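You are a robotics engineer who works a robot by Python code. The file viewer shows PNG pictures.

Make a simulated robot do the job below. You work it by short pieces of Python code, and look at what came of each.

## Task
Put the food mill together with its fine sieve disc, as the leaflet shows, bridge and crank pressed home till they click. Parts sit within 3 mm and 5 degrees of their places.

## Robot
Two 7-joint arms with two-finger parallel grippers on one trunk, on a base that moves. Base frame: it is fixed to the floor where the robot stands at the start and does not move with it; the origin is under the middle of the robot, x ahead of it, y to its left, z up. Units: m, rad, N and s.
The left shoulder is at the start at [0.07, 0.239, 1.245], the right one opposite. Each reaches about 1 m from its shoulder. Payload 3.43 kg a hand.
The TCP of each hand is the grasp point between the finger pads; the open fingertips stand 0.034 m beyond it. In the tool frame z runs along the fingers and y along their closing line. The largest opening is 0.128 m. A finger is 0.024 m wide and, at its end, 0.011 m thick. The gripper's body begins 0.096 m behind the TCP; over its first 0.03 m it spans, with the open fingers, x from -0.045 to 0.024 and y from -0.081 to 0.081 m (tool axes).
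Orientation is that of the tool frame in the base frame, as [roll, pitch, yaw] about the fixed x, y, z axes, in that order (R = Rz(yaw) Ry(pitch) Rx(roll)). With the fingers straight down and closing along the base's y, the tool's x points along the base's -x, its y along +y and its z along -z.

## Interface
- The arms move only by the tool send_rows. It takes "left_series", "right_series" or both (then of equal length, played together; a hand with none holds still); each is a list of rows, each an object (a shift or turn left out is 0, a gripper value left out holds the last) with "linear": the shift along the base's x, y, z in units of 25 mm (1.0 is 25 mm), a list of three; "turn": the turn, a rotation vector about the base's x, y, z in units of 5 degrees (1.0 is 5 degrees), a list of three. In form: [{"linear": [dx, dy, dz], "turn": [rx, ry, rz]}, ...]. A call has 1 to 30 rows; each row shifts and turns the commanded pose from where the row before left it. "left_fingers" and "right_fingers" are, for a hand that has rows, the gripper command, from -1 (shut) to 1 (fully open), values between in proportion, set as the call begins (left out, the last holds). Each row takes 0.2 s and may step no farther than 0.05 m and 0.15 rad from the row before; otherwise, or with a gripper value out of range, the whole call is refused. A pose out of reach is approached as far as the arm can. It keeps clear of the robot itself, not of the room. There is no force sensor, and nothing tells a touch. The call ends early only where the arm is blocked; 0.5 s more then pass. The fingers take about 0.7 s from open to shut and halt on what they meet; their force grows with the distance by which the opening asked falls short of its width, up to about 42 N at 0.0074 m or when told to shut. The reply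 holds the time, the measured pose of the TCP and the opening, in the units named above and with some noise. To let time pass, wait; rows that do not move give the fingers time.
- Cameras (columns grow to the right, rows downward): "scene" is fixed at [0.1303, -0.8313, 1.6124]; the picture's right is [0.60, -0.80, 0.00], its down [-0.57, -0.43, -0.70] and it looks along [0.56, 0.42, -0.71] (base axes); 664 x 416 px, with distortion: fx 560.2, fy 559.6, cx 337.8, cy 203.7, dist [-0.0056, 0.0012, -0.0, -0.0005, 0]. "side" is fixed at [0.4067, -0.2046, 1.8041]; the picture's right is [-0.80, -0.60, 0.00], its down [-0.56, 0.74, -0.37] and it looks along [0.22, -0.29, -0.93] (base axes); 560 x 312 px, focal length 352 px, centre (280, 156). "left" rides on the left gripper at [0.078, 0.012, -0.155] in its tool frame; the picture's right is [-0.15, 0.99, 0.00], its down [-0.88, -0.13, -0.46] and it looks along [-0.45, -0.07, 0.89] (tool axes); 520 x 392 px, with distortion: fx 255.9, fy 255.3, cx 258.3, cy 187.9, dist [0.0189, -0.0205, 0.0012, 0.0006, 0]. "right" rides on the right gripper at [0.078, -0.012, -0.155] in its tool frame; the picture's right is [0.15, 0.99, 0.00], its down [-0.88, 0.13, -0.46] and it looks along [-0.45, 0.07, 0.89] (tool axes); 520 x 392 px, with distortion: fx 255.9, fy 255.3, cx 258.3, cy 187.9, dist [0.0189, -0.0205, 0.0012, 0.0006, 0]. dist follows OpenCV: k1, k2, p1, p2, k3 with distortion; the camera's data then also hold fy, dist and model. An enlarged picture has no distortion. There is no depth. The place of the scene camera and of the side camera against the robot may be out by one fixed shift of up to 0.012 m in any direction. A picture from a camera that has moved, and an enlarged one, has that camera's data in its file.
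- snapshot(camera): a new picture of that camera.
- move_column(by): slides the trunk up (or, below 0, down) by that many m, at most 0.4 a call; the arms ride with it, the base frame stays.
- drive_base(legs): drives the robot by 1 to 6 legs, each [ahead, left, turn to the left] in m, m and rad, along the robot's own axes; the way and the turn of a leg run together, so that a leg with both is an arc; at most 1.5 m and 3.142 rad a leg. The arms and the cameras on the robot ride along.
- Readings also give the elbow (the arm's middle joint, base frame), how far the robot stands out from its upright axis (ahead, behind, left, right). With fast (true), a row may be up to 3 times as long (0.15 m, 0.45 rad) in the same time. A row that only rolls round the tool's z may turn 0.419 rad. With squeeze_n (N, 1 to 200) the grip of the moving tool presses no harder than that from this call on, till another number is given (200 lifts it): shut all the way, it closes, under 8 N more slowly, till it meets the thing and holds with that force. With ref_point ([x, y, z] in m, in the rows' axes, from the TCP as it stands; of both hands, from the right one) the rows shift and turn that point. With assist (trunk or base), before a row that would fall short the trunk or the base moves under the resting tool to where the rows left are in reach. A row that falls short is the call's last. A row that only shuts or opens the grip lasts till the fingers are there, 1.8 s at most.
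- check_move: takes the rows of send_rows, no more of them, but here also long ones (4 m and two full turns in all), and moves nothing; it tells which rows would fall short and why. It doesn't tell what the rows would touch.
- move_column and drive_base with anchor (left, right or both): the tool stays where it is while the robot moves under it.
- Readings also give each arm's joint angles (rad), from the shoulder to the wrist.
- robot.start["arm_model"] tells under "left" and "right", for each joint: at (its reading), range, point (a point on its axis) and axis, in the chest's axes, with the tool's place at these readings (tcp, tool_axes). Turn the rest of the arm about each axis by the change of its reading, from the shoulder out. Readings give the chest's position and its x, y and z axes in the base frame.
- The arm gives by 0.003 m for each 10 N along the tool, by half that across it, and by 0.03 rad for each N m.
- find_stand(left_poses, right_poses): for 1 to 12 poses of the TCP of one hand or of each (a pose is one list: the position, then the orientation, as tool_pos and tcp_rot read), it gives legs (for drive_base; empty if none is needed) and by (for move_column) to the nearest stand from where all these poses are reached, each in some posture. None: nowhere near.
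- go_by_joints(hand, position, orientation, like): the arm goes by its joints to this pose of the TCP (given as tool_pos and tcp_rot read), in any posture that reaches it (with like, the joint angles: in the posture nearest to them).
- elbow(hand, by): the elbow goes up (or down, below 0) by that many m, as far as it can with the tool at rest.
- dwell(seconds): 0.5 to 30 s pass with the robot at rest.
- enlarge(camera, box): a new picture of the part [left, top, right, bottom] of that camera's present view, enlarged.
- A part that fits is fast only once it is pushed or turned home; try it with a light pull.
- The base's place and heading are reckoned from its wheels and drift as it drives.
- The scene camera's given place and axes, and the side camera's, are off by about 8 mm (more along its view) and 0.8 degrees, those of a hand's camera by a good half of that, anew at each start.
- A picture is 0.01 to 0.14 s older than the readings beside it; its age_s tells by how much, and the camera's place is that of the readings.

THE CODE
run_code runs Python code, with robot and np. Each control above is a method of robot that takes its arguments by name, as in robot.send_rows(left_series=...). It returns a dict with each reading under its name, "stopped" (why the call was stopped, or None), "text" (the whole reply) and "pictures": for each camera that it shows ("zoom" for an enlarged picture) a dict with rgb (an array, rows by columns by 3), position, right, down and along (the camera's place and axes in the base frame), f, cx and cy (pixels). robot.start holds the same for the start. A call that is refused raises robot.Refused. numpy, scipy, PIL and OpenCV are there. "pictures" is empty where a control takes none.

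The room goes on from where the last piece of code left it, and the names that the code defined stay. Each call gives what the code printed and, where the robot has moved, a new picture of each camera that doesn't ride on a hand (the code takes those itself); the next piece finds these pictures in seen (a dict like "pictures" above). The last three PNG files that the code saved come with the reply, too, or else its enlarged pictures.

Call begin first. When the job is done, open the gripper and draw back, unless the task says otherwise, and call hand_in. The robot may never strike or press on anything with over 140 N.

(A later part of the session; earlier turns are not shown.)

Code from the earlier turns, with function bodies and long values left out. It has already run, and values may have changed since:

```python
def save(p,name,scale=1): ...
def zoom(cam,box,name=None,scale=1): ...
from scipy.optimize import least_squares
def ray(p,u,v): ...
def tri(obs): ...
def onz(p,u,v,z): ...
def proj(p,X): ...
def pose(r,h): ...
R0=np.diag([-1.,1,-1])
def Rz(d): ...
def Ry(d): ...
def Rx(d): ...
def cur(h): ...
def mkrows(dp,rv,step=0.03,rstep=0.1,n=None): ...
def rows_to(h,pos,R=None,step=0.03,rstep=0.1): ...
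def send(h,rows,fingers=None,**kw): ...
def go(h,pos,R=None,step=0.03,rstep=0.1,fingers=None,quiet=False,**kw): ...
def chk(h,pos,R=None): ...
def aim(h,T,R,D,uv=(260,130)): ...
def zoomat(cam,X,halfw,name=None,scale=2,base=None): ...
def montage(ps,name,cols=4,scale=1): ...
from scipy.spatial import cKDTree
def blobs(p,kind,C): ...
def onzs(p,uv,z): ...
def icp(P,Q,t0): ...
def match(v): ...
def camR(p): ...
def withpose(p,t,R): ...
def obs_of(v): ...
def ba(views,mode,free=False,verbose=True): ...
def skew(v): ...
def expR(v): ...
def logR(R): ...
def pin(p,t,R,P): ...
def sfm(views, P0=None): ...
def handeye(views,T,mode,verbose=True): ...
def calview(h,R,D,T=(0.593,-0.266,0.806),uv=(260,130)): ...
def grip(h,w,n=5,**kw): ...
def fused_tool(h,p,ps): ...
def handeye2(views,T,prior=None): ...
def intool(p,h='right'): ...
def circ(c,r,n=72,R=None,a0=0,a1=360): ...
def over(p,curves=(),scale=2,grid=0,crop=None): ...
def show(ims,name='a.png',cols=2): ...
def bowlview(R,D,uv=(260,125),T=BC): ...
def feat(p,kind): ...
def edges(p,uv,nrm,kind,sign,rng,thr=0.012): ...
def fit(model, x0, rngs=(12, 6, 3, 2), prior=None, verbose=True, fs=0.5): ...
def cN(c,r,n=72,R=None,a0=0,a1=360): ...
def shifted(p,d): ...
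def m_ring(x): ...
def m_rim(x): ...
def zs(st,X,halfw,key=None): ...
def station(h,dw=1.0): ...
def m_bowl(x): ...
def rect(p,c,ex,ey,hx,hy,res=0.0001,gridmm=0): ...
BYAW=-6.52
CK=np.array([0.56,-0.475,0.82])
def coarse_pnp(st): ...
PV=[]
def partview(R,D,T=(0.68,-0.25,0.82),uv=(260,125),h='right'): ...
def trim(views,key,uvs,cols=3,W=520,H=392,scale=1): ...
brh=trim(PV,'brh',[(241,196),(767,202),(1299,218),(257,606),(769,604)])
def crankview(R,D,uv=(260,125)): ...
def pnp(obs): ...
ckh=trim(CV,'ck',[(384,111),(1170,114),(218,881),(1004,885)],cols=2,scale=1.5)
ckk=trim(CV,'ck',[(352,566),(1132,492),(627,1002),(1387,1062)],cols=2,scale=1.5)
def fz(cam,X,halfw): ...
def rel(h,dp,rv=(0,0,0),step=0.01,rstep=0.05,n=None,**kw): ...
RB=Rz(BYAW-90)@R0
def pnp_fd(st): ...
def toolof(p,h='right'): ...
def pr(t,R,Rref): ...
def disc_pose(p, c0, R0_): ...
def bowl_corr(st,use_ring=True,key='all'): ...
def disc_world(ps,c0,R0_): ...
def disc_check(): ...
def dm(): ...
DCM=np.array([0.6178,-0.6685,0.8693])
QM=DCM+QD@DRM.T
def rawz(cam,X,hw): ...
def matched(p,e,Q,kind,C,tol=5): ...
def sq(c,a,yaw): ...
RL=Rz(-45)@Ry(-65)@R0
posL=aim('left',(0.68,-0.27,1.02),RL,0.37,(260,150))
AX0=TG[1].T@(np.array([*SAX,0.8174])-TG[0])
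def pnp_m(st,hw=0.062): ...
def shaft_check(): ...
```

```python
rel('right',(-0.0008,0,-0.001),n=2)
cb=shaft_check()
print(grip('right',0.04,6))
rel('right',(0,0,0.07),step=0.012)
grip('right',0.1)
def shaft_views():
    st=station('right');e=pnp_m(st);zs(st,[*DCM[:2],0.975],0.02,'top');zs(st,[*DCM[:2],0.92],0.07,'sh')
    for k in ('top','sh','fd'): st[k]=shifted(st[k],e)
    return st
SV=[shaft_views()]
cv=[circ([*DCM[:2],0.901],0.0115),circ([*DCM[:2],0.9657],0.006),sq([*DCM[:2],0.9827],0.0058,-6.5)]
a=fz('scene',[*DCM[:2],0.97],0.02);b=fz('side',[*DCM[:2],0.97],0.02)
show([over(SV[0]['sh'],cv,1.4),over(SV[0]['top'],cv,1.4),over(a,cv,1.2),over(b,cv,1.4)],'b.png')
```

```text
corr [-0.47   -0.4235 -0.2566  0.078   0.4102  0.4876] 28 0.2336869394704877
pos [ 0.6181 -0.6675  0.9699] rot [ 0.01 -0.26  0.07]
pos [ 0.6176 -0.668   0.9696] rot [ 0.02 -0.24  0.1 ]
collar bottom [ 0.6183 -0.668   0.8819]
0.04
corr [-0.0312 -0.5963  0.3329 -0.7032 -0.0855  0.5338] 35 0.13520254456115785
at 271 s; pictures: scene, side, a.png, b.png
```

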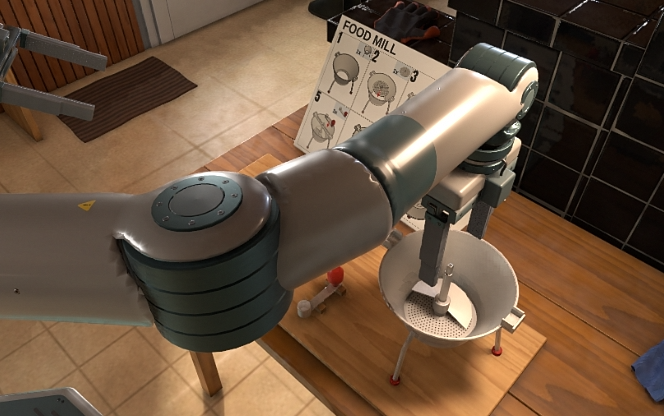

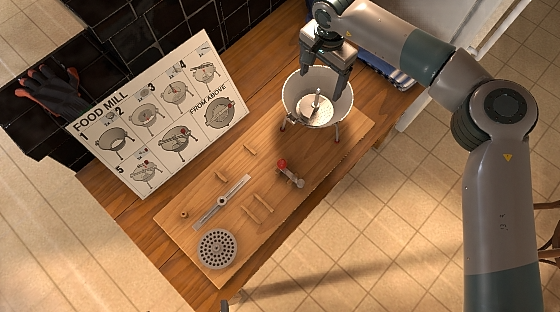

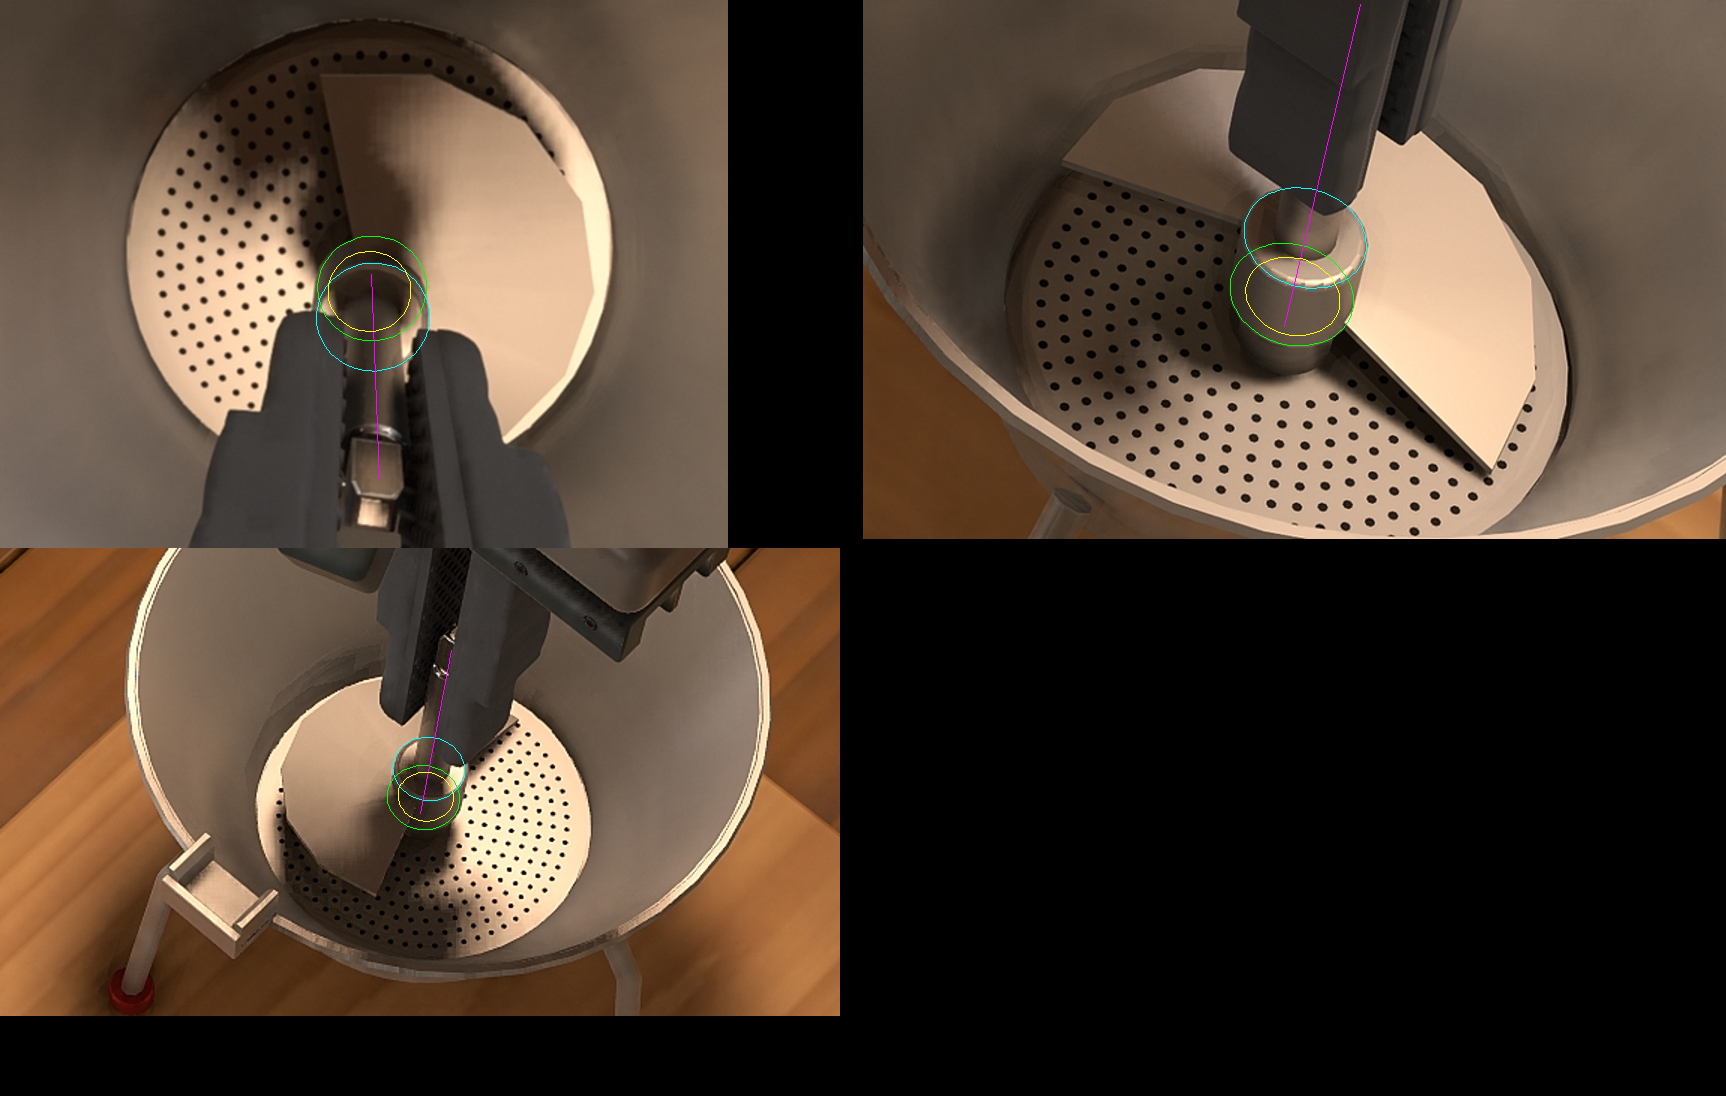

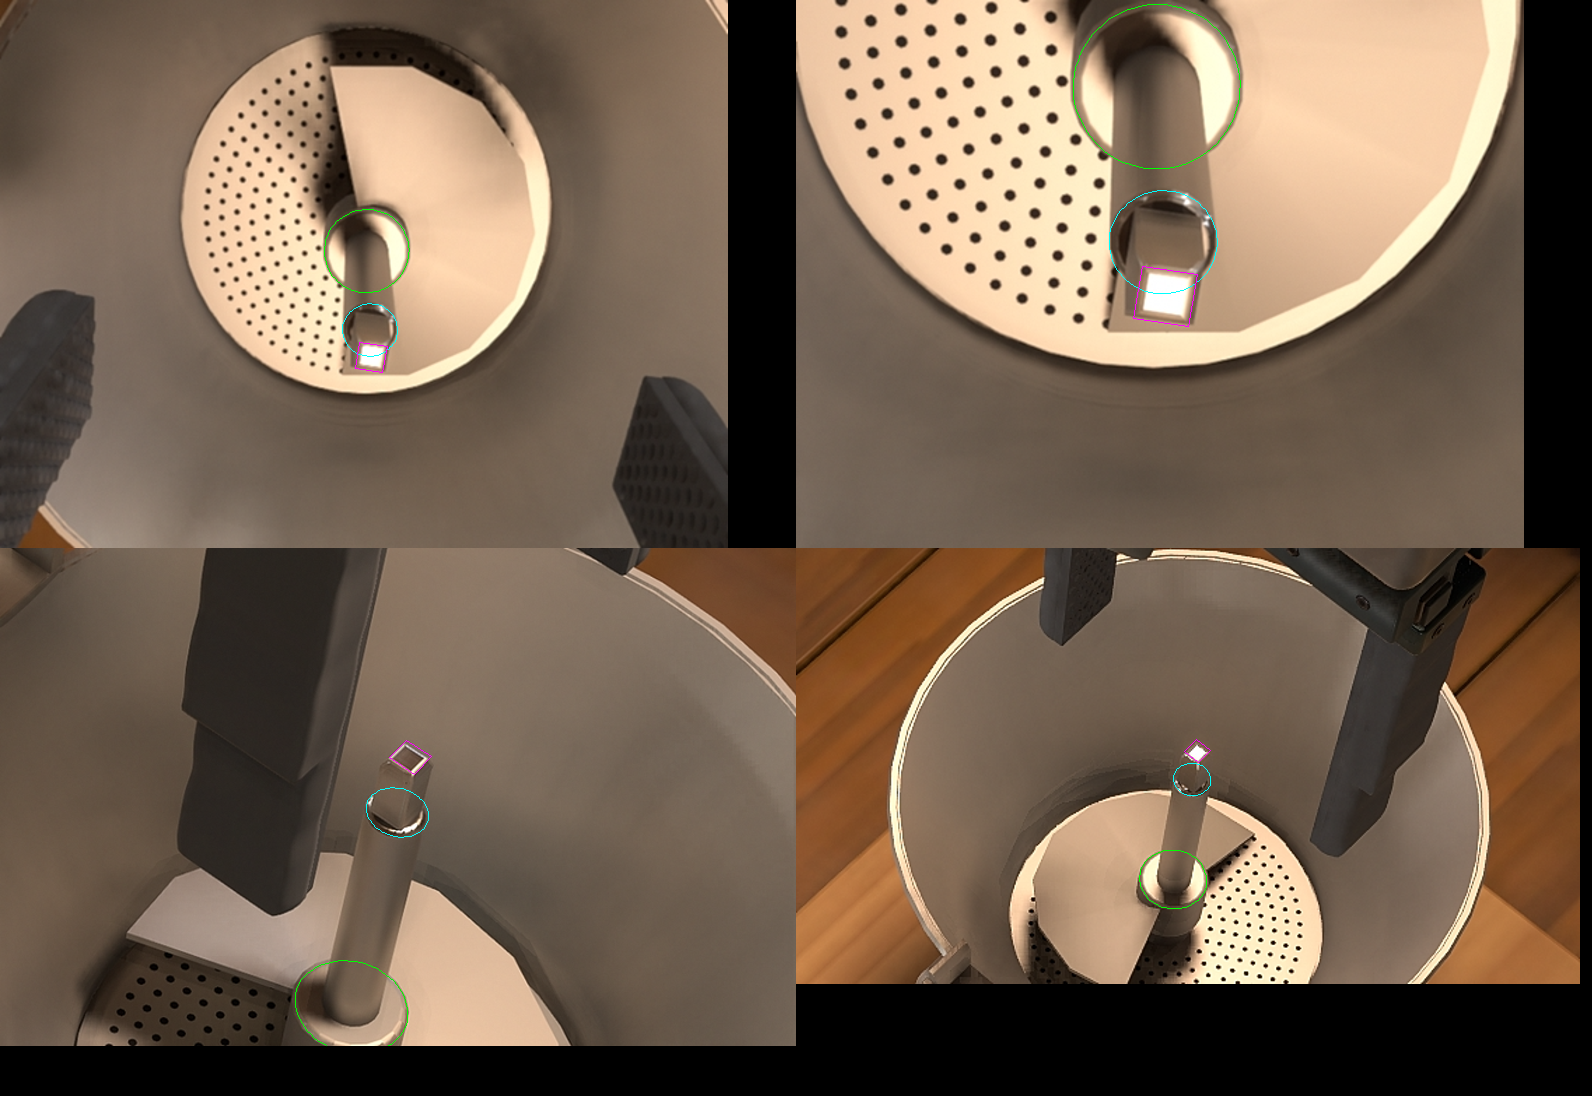

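```python
rel('right',(0,0,0.03),step=0.02)
go('right',(brh[0],brh[1],1.05),RB,step=0.03)
grip('right',0.048)
go('right',(brh[0],brh[1],0.86),RB,step=0.02)
def bridge_curves(c,R):
    # c: centre of the hub's top; R: x across, y along, z up
    pl=np.array([[1,1,0],[-1,1,0],[-1,-1,0],[1,-1,0],[1,1,0]])*[0.0097,0.1085,0]+[0,0,-0.0081]
    return [circ(c,0.014,R=R),circ(c,0.008,R=R),c+pl@R.T]
def line(a,b,n=20): return np.linspace(a,b,n)
def bridge_model(p,c,R,hw=0.0097,hl=0.1085,dz=-0.0081,ends=True):
    o=[]
    for sx in (1,-1):
        for sy in (1,-1):
            Q=line([sx*hw,sy*0.025,dz],[sx*hw,sy*0.104,dz],25);o.append((p,c+Q@R.T,np.tile(R[:,0]*sx,(25,1)),'gray',-1))
    if ends:
        for sy in (1,-1):
            Q=line([-0.008,sy*hl,dz],[0.008,sy*hl,dz],12);o.append((p,c+Q@R.T,np.tile(R[:,1]*sy,(12,1)),'gray',-1))
    return o
xbr=fit(lambda x:sum([bridge_model(s['br'],np.r_[x[:2],0.8034],Rz(np.degrees(x[2])),x[3],x[4],x[5]) for s in PV],[]),[0.6787,-0.2992,np.radians(-6.5),0.0097,0.1085,-0.0081],rngs=(4,3,2));print(xbr,np.degrees(xbr[2]))
st=station('right');coarse_pnp(st);p=zs(st,brh,0.11);ph=zs(st,brh,0.03);e=st.get('corr',np.zeros(6));p=shifted(p,e);ph=shifted(ph,e);pr(*st['tool'],RB);pr(*toolof(p),RB)
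cv=bridge_curves(brh,Rz(-6.5));show([over(p,cv,1.6),over(ph,cv,1.6)])
```

```text
right [ 0.6792 -0.2983  1.051 ] err mm [0.4 0.9 1. ] rot err [-0.17 -0.01 -0.52] w 0.1001
right [ 0.6767 -0.2993  0.8591] err mm [-2.1 -0.1 -0.9] rot err [ 0.18 -0.46  0.34] w 0.0479
n 558 median|r| 0.246 inl 0.93
[ 0.6786 -0.299  -0.1152  0.0098  0.1088 -0.0081] -6.598687013471606
few 1
pos [ 0.678  -0.2996  0.8589] rot [ 0.17 -0.44  0.34]
pos [ 0.678  -0.2996  0.8589] rot [ 0.17 -0.44  0.34]
at 282 s; pictures: scene, side, a.png
```

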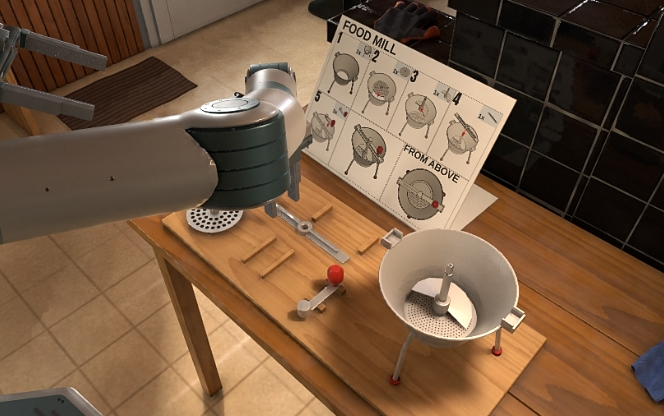

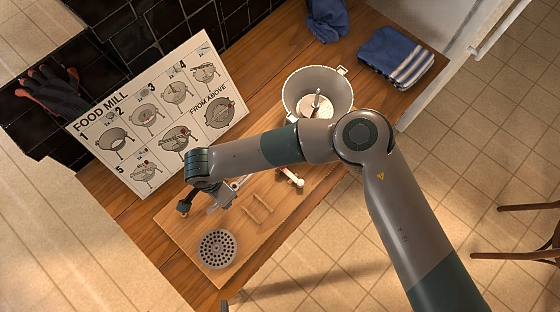

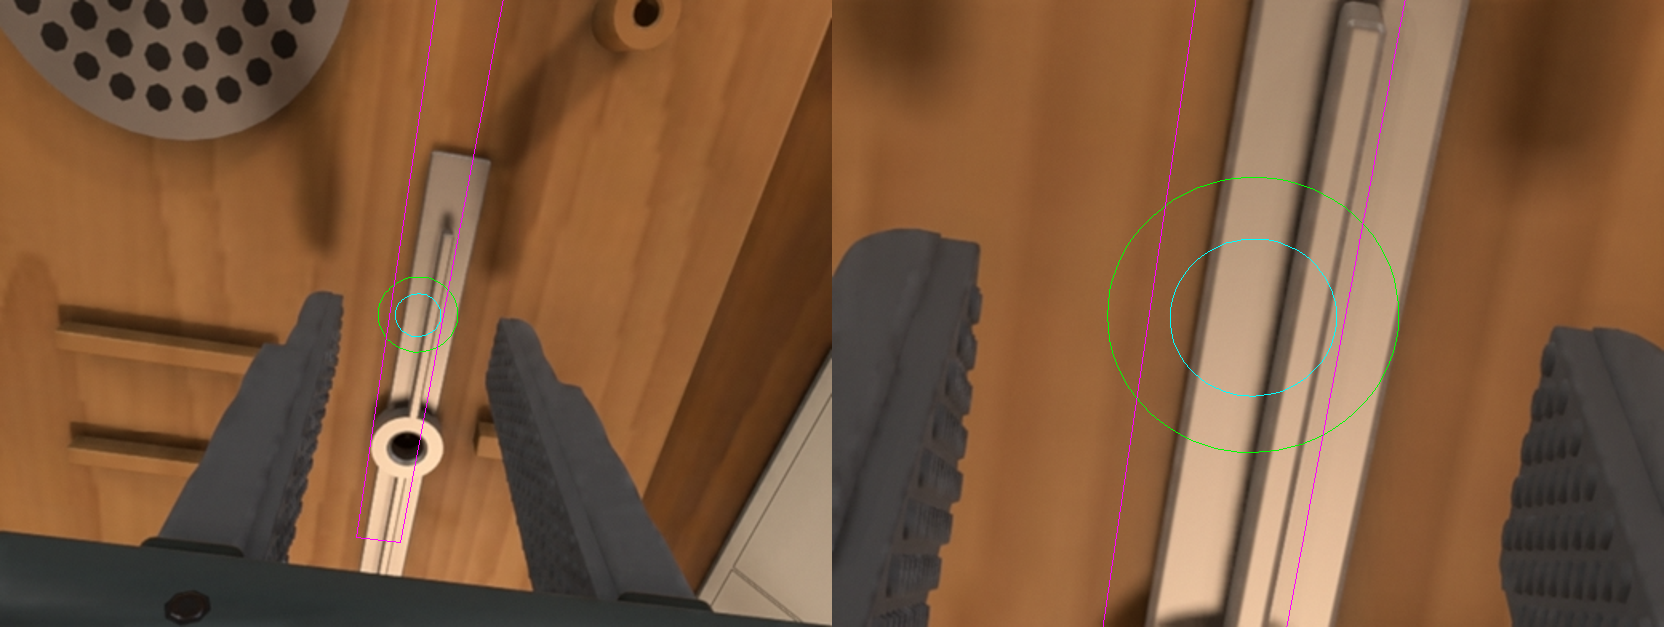

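```python
print('hub now',onz(p,407/1.6,448/1.6,0.8034))
nb=onz(p,407/1.6,448/1.6,0.8034)
rel('right',(0,0,0.06),step=0.015)
grip('right',0.1)
NV=[]
def brview(R,D,uv=(260,135)):
    pos=aim('right',nb+[-0.02,0.04,0],R,D,uv);assert pos[2]>0.95,pos
    go('right',pos,R);st=station('right');coarse_pnp(st);zs(st,nb,0.11,'br');zs(st,nb,0.025,'brh');zs(st,CK,0.06,'ck')
    if 'corr' in st:
        for k in ('br','brh','ck'): st[k]=shifted(st[k],st['corr'])
    for k in ('br','brh'): feat(st[k],'gray');feat(st[k],'lum')
    NV.append(st)
brview(RB,0.38,(270,150));brview(Rz(-30)@R0,0.38)
cv=bridge_curves(nb,Rz(-6.5))+[circ(ckh,0.011),circ(ckk,0.007)]
show([over(s[k],cv,1.2) for s in NV for k in ('br','brh','ck')],'a.png',3)
```

```text
hub now [ 0.6771 -0.3542  0.8034]
right [ 0.6387 -0.27    1.0073] err mm [-0.2  1.4 -0.7] rot err [ 0.12  0.02 -0.06] w 0.1001
corr [-0.1734 -0.299   0.8331 -0.1869  0.451  -0.0099] 26
right [ 0.6352 -0.3087  1.0136] err mm [ 0.1 -1.  -1.1] rot err [-0.05 -0.5  -0.17] w 0.1001
few 23
at 291 s; pictures: scene, side, a.png
```

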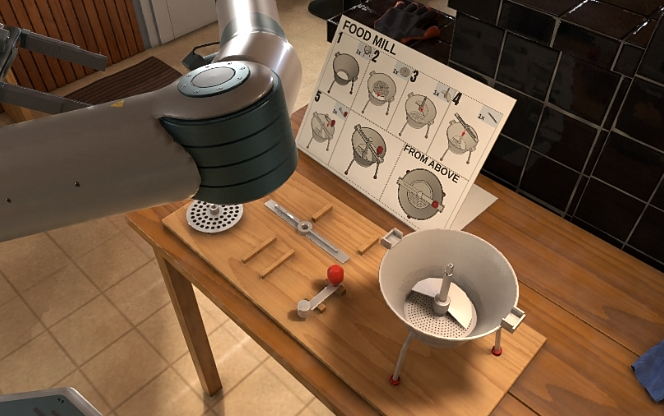

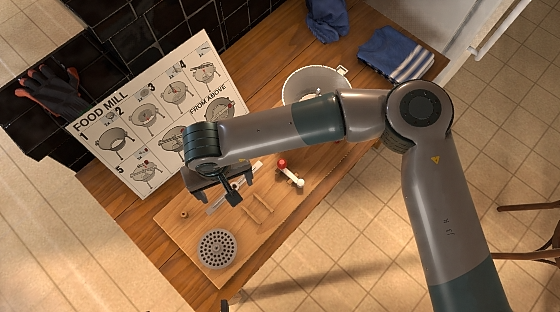

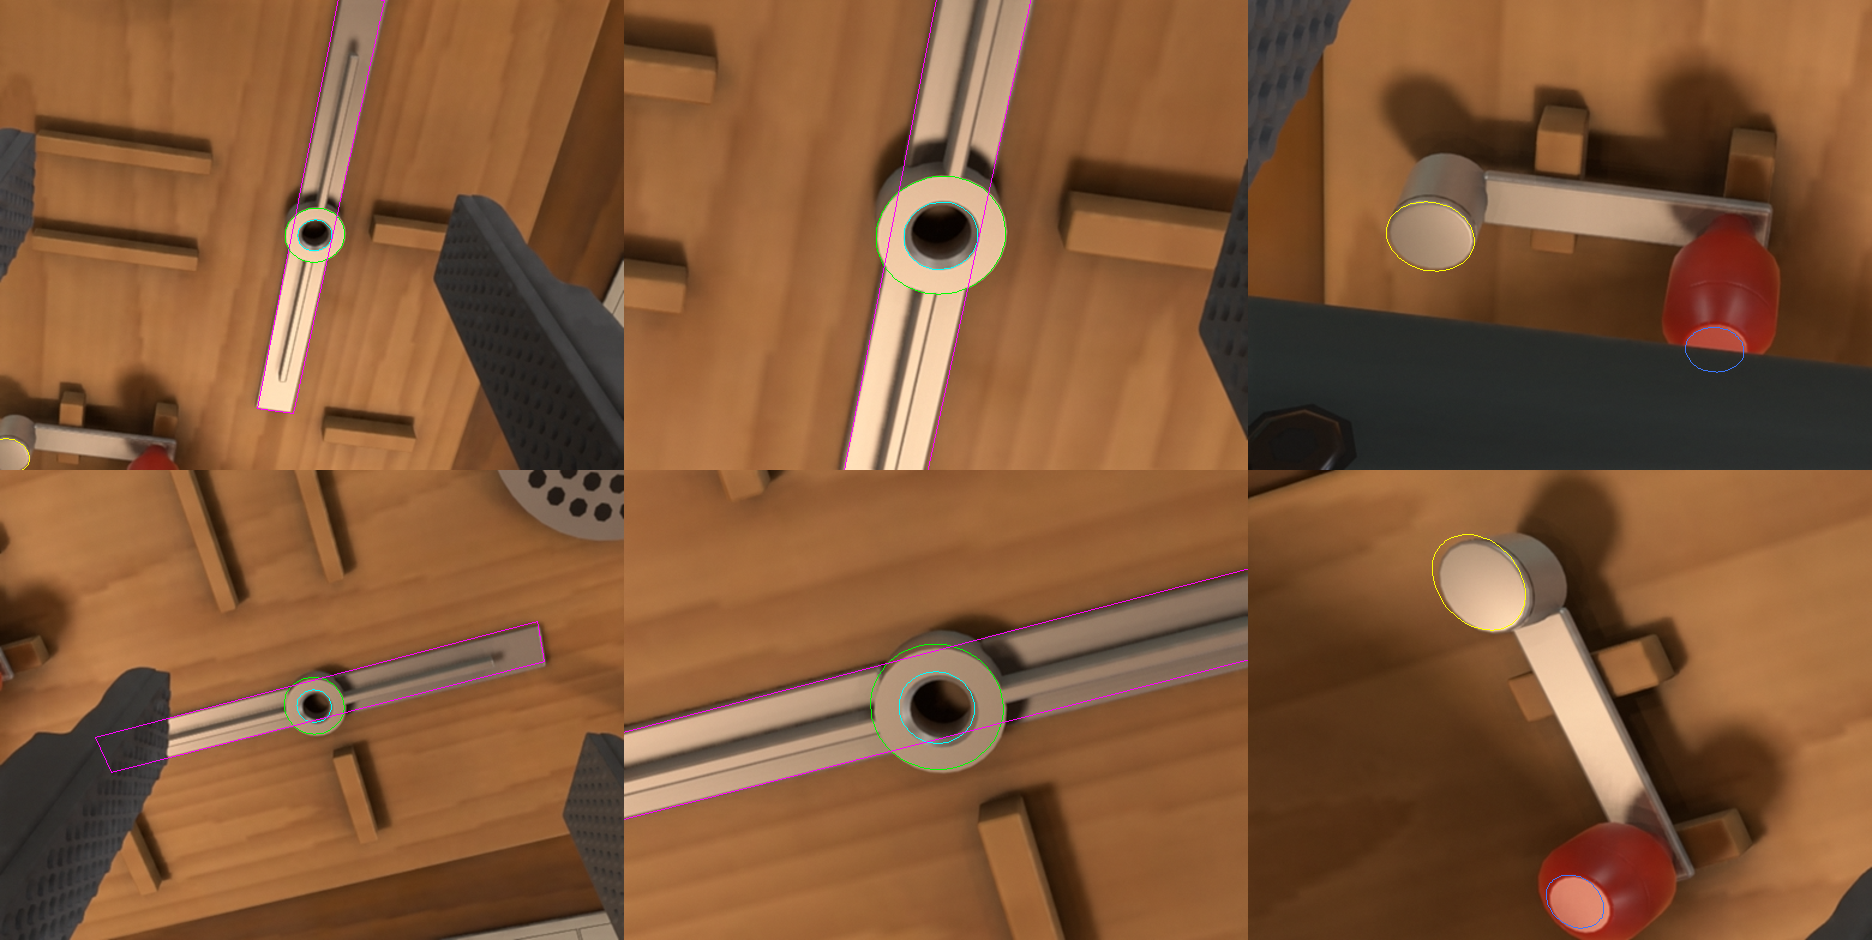

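```python
xbr=fit(lambda x:sum([bridge_model(s['br'],np.r_[x[:2],0.8034],Rz(np.degrees(x[2])),0.0098,0.1088,-0.0081) for s in NV[:1]],[]),[0.6771,-0.3542,np.radians(-6.5)],rngs=(4,3,2));print(xbr,np.degrees(xbr[2]))
nb=np.r_[xbr[:2],0.8034];NY=np.degrees(xbr[2])
k1=tri([(NV[0]['brh'],(1070-624)/1.2,223/1.2),(NV[1]['brh'],(1021-624)/1.2,(812-470)/1.2),(PV[0]['brh'],68,304),(PV[1]['brh'],622-520,269)]);print(k1)
k2=tri([(NV[0]['brh'],(1066-624)/1.2,251/1.2),(NV[1]['brh'],(979-624)/1.2,(822-470)/1.2),(PV[0]['brh'],21,305),(PV[1]['brh'],585-520,267)]);print(k2)
print(Rz(NY).T@(k1[0]-nb),Rz(NY).T@(k2[0]-nb))
a=fz('scene',nb,0.03)
show([rect(s['brh'],np.r_[nb[:2],z],Rz(NY)[:,0],Rz(NY)[:,1],0.04,0.025,0.0001,5) for s in NV for z in (0.7914,0.7995)]+[over(a,[circ(nb,0.014)],1.2)],'a.png',2)
```

```text
n 111 median|r| 0.224 inl 1.0
[ 0.677  -0.3536 -0.1264] -7.240591966230585
(array([ 0.7044, -0.3463,  0.804 ]), [0.0033, 0.0011, 0.002, 0.002])
(array([ 0.705 , -0.3569,  0.8012]), [0.0008, 0.0006, 0.0002, 0.0005])
[0.0263 0.0106 0.0006] [ 0.0282  0.0002 -0.0022]
at 291 s; pictures: a.png
```

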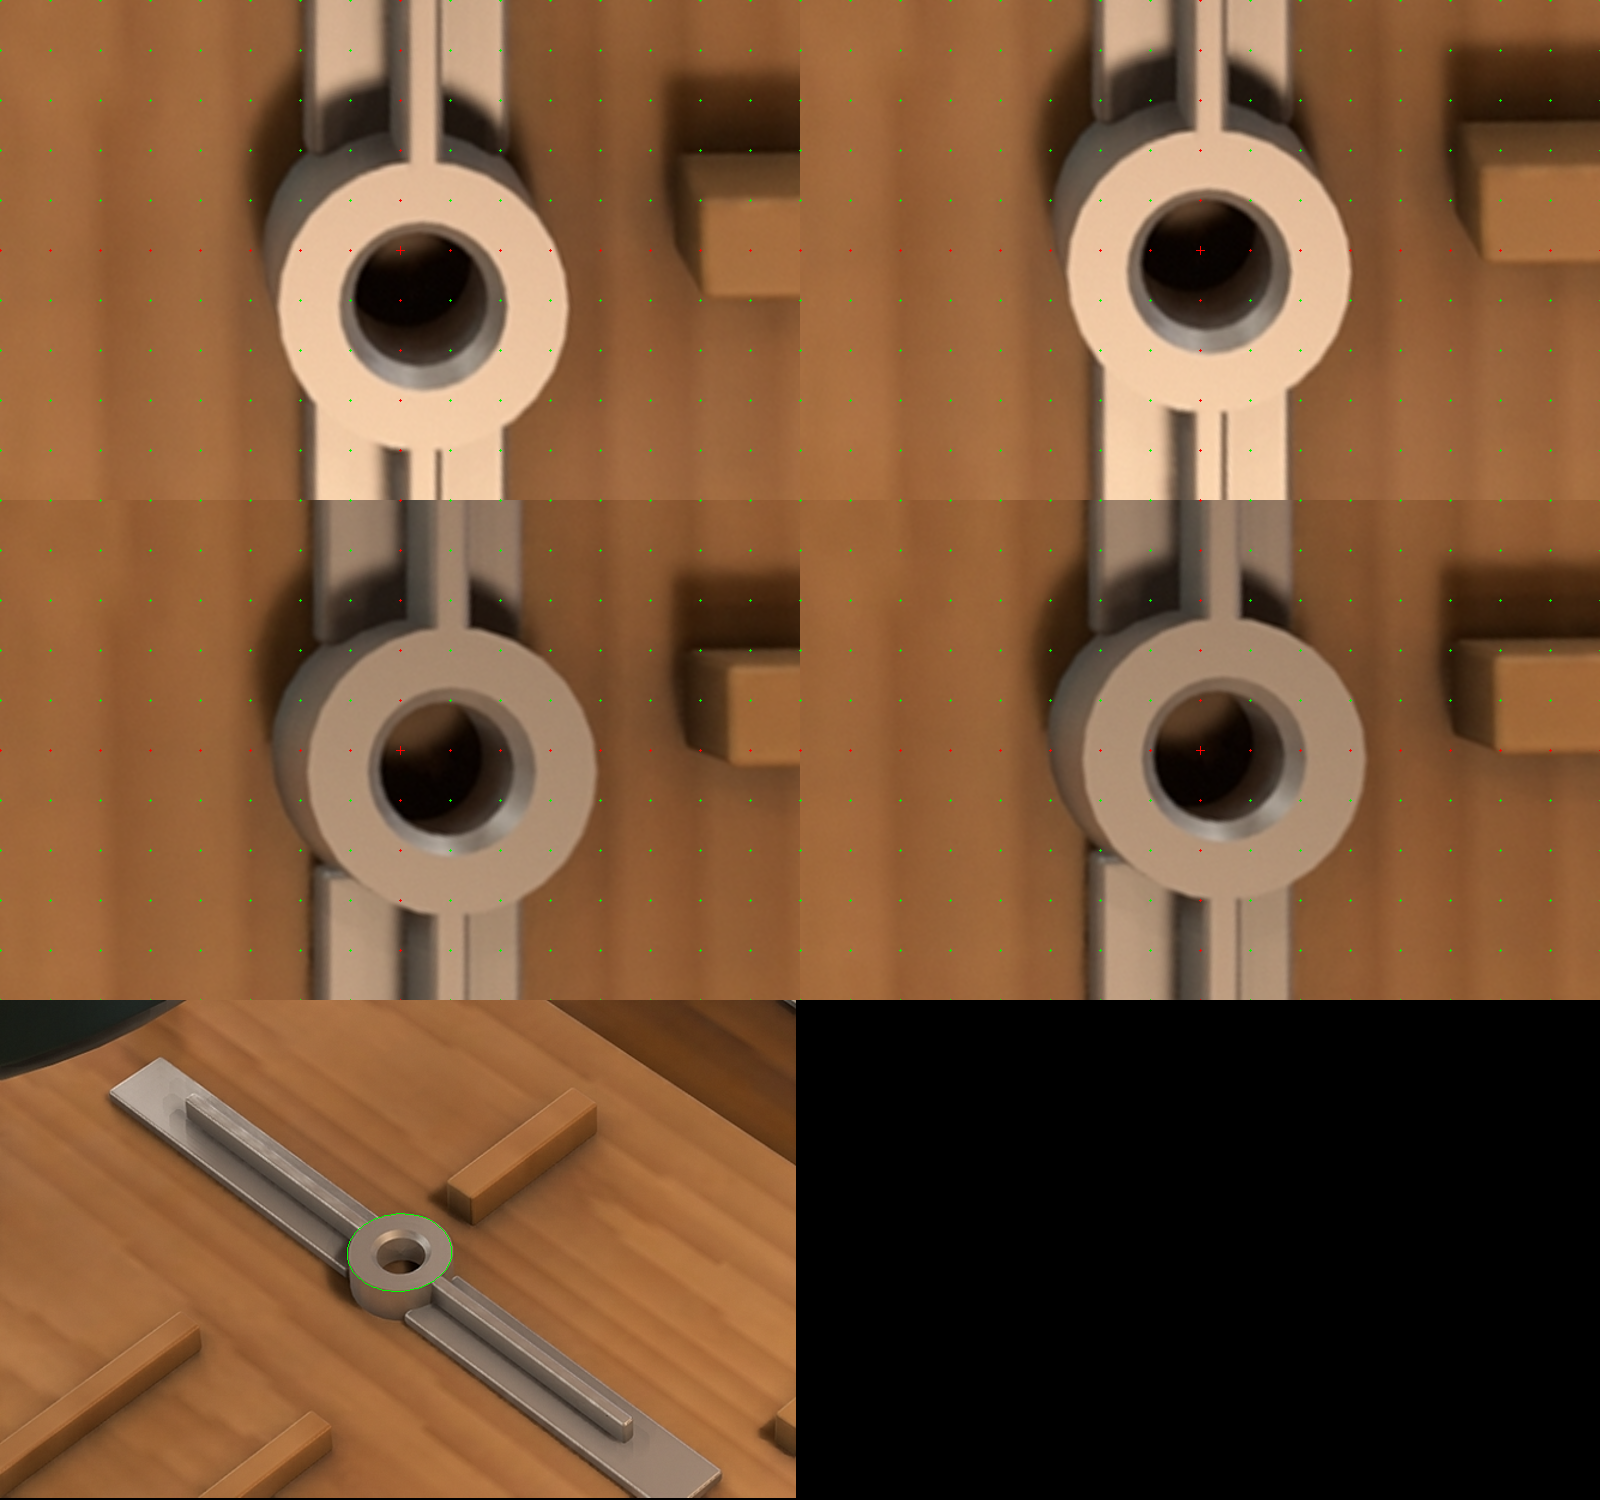

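```python
RG=Rz(NY-90)@R0
go('right',(nb[0],nb[1],0.93),RG,step=0.02)
print(grip('right',0.0315,6))
go('right',(nb[0],nb[1],0.85),RG,step=0.012)
def bridge_rel(c0,Rb0,free_z=False,draw=True,name='a.png'):
    # fit the bridge in the right camera, in the frame of the fused tool pose
    st=station('right');p=zs(st,c0+Rb0[:,1]*0.02,0.1);ph=zs(st,c0,0.026)
    for q in (p,ph): feat(q,'gray');feat(q,'lum')
    def pose_(x): return c0+x[:3],expR(x[3:6])@Rb0
    def m(x):
        c,R=pose_(x)
        return bridge_model(p,c,R,0.0098,0.1088)+[(ph,*cN(c,0.014,48,R),'lum',0),(ph,*cN(c,0.008,48,R),'lum',0)]
    sg=np.array([.005,.005,.003 if free_z else .0002,.02 if free_z else .001,.02 if free_z else .001,.05])
    x=fit(m,np.zeros(6),rngs=(10,6,3,2),prior=lambda x:x/sg);c,R=pose_(x);t,Rt=st['tool']
    print('hub - tcp (mm)',(c-t)*1000,'bridge rot',np.degrees(logR(R@Rz(-BYAW))));pr(t,Rt,RB)
    if draw: cv=bridge_curves(c,R);show([over(p,cv,1.5),over(ph,cv,1.5),over(fz('scene',c,0.02),cv,1.15)],name)
    return c,R,st
c,Rb,st=bridge_rel(nb,Rz(NY))
```

```text
right [ 0.6775 -0.3537  0.9295] err mm [ 0.5 -0.1 -0.5] rot err [0.17 0.01 0.15] w 0.1001
0.0313
right [ 0.6769 -0.3535  0.8516] err mm [-0.1  0.1  1.6] rot err [-0.13 -0.08 -0.02] w 0.0313
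n 208 median|r| 0.362 inl 0.9
hub - tcp (mm) [  0.3585  -0.6861 -46.0879] bridge rot [ 0.5077  0.0082 -0.7429]
pos [ 0.6768 -0.3532  0.8507] rot [-0.17 -0.11 -0.73]
at 301 s; pictures: scene, side, a.png
```

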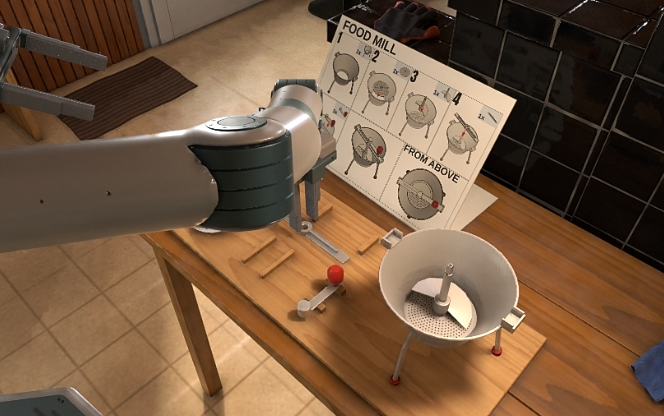

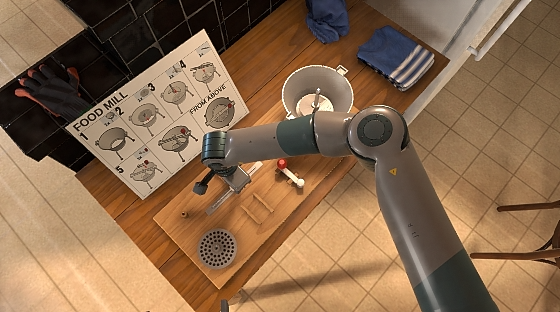

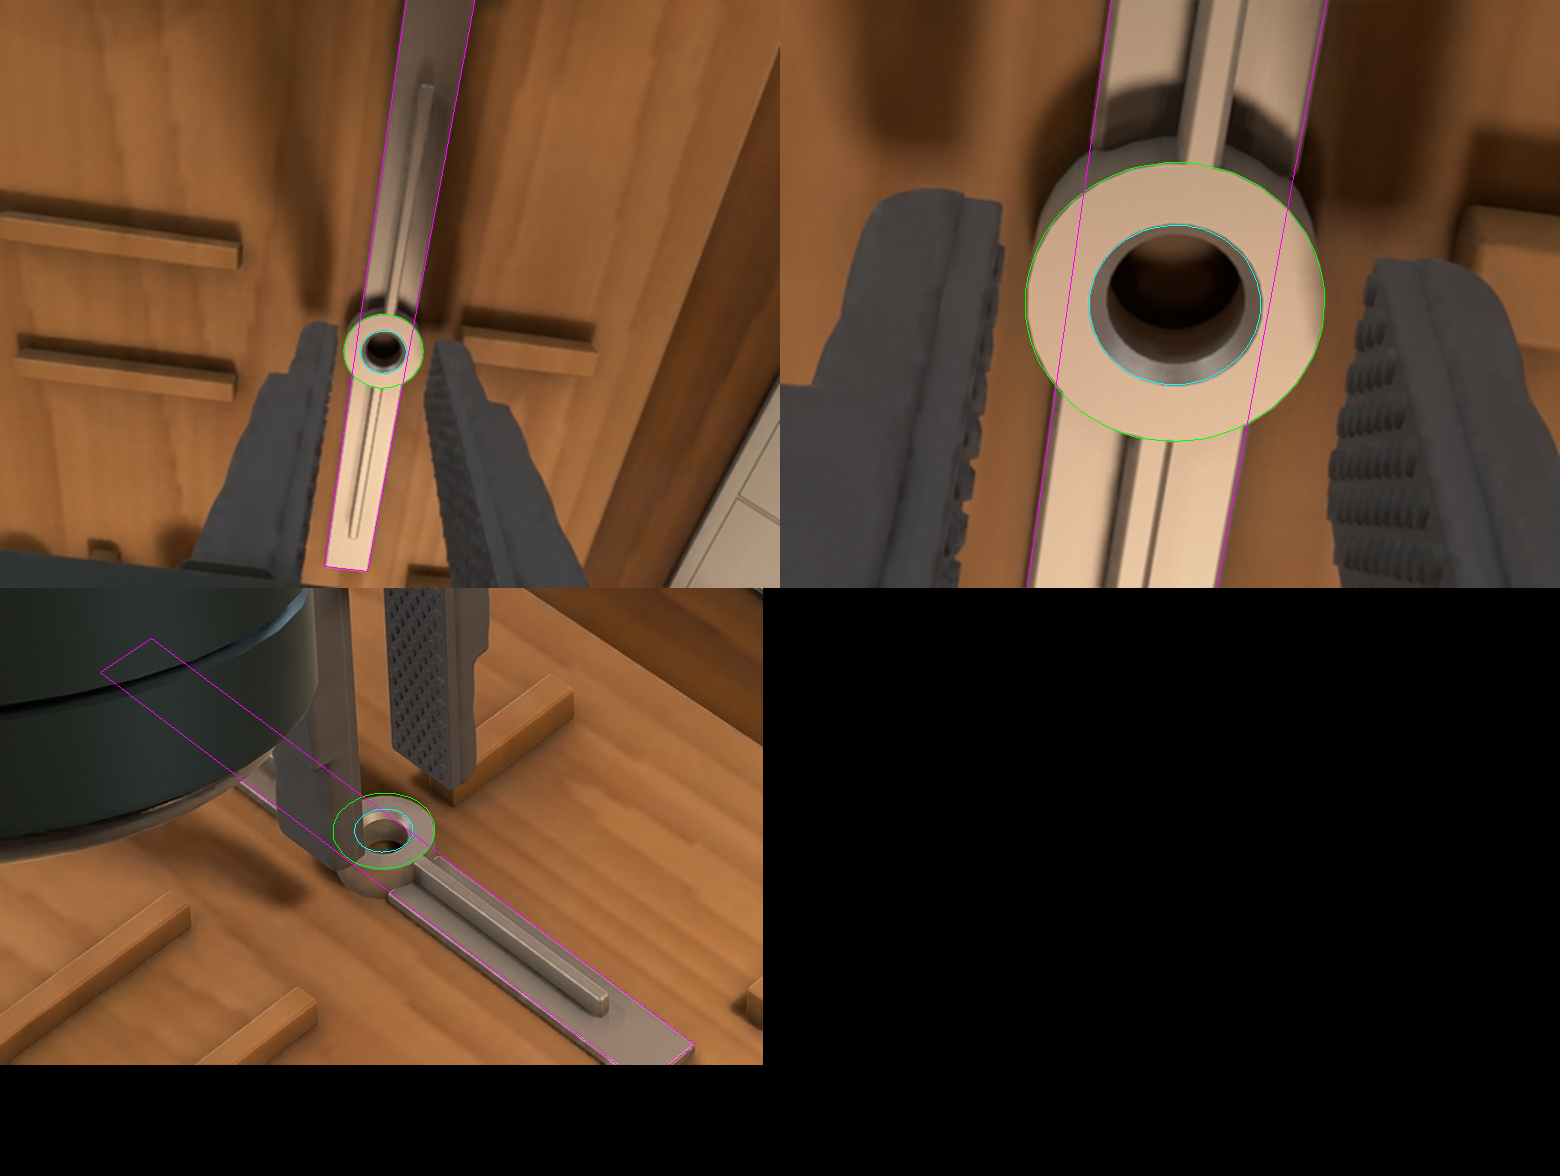

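```python
rel('right',(0.0002,-0.0006,-0.011),step=0.004)
c,Rb,st=bridge_rel(nb,Rz(NY),draw=False);d=c-st['tool'][0]
if abs(d[0])<0.001 and abs(d[1])<0.002:
    rel('right',(d[0]*0.7,d[1]*0.7,d[2]+0.0248),step=0.003)
    c,Rb,st=bridge_rel(nb,Rz(NY))
```

```text
n 205 median|r| 0.268 inl 0.88
hub - tcp (mm) [ -0.4107   0.1234 -35.3451] bridge rot [ 0.7674  0.0171 -0.6493]
pos [ 0.6775 -0.353   0.8398] rot [-0.11 -0.05 -0.69]
n 193 median|r| 0.393 inl 0.92
hub - tcp (mm) [  0.1824   0.213  -25.2894] bridge rot [ 0.0065  0.0078 -0.771 ]
pos [ 0.6772 -0.3541  0.8293] rot [-0.12 -0.07 -0.71]
at 305 s; pictures: scene, side, a.png
```

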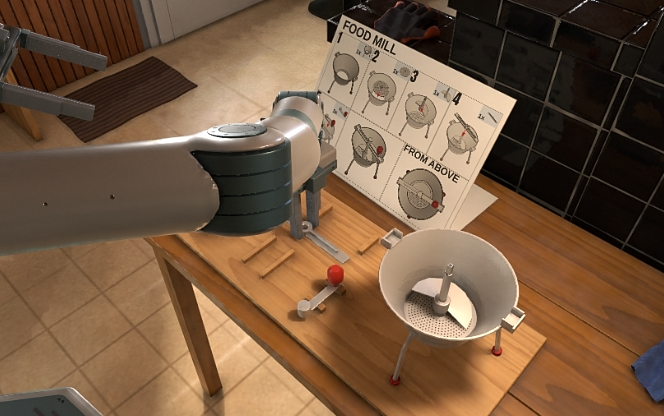

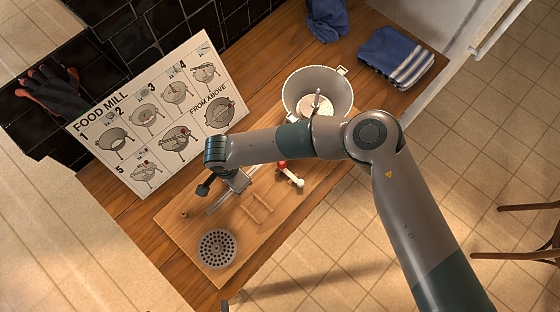

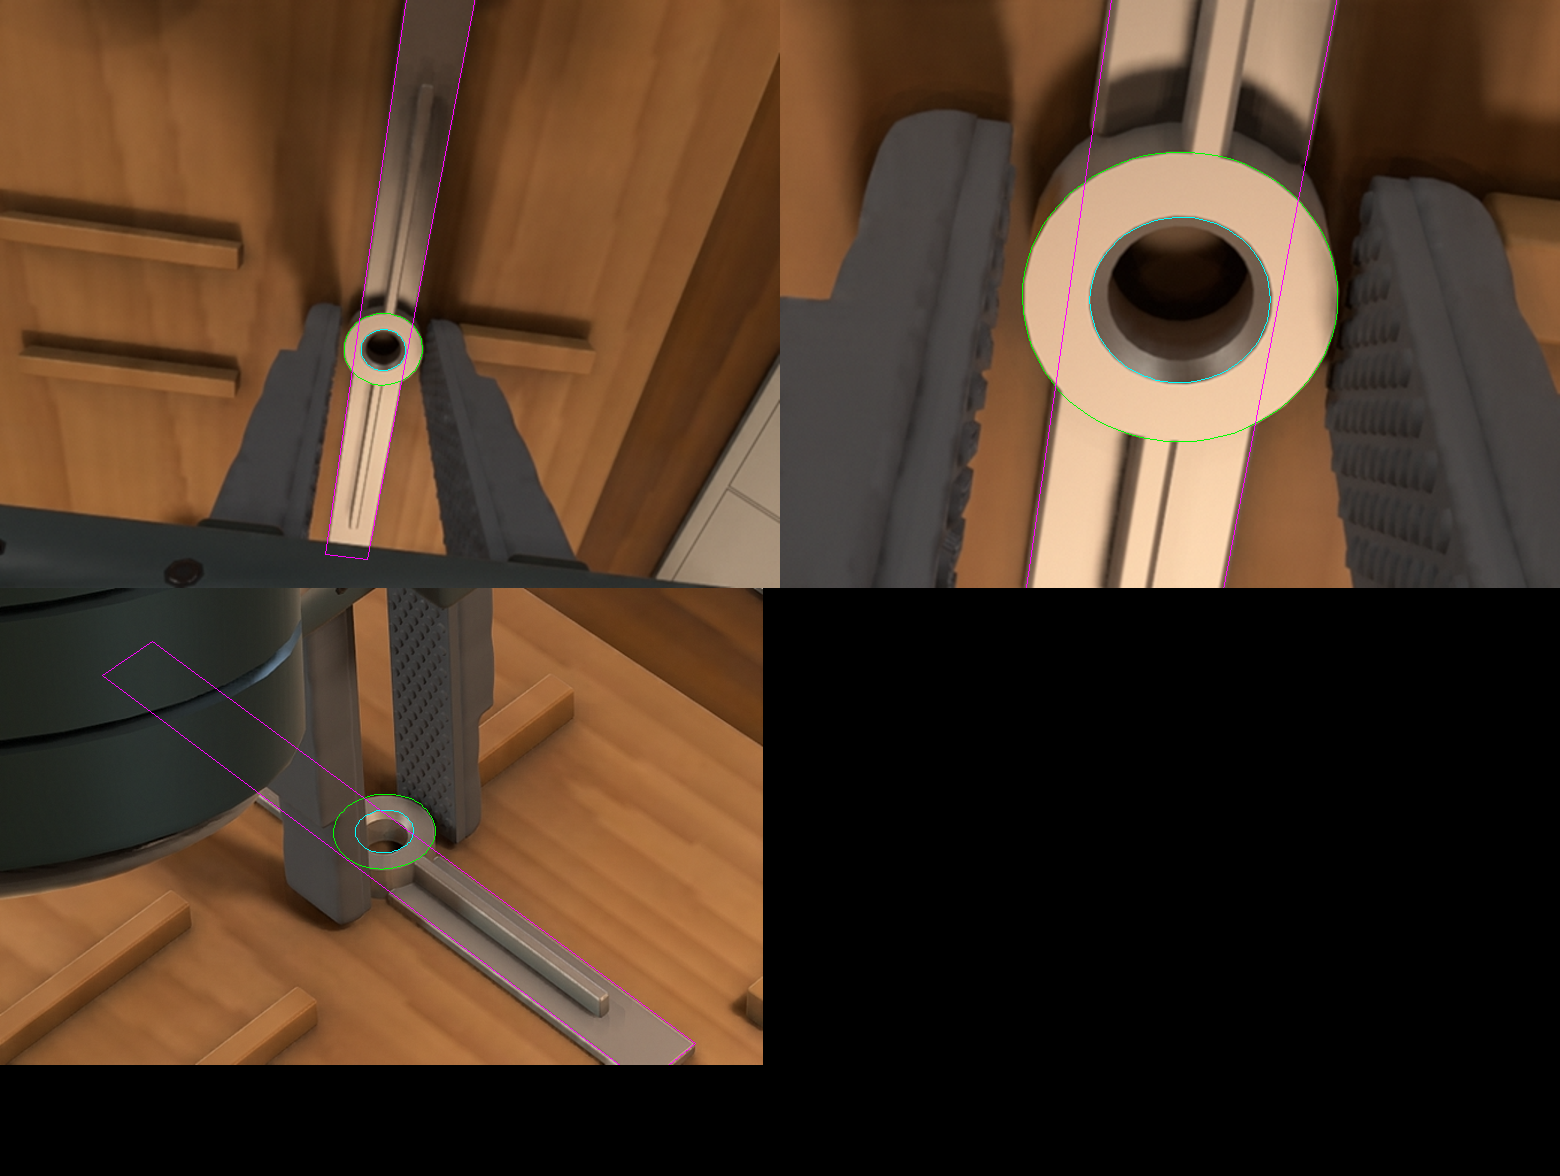

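```python
rel('right',(0,0,-0.001),n=1)
print(grip('right',None,8,squeeze_n=42))
c,Rb,st=bridge_rel(nb,Rz(NY),draw=False);t,R=st['tool'];BIH=(R.T@(c-t),R.T@Rb)
rel('right',(0,0,0.02),step=0.005)
rel('right',(0,0,0.06),step=0.015)
t,R=cur('right');c,Rb,st=bridge_rel(t+R@BIH[0],R@BIH[1],free_z=True);print(st['w'])
```

```text
0.027
n 189 median|r| 0.447 inl 0.84
hub - tcp (mm) [ -0.3906   0.2467 -24.9599] bridge rot [ 0.0057  0.0058 -0.7733]
pos [ 0.6774 -0.3537  0.829 ] rot [-0.09  0.03 -0.71]
n 187 median|r| 0.403 inl 0.8
hub - tcp (mm) [ -0.3538   0.8684 -23.5005] bridge rot [ 1.1543  2.1101 -0.5651]
pos [ 0.6773 -0.3549  0.9085] rot [-0.11  0.07 -0.66]
0.027
at 312 s; pictures: scene, side, a.png
```

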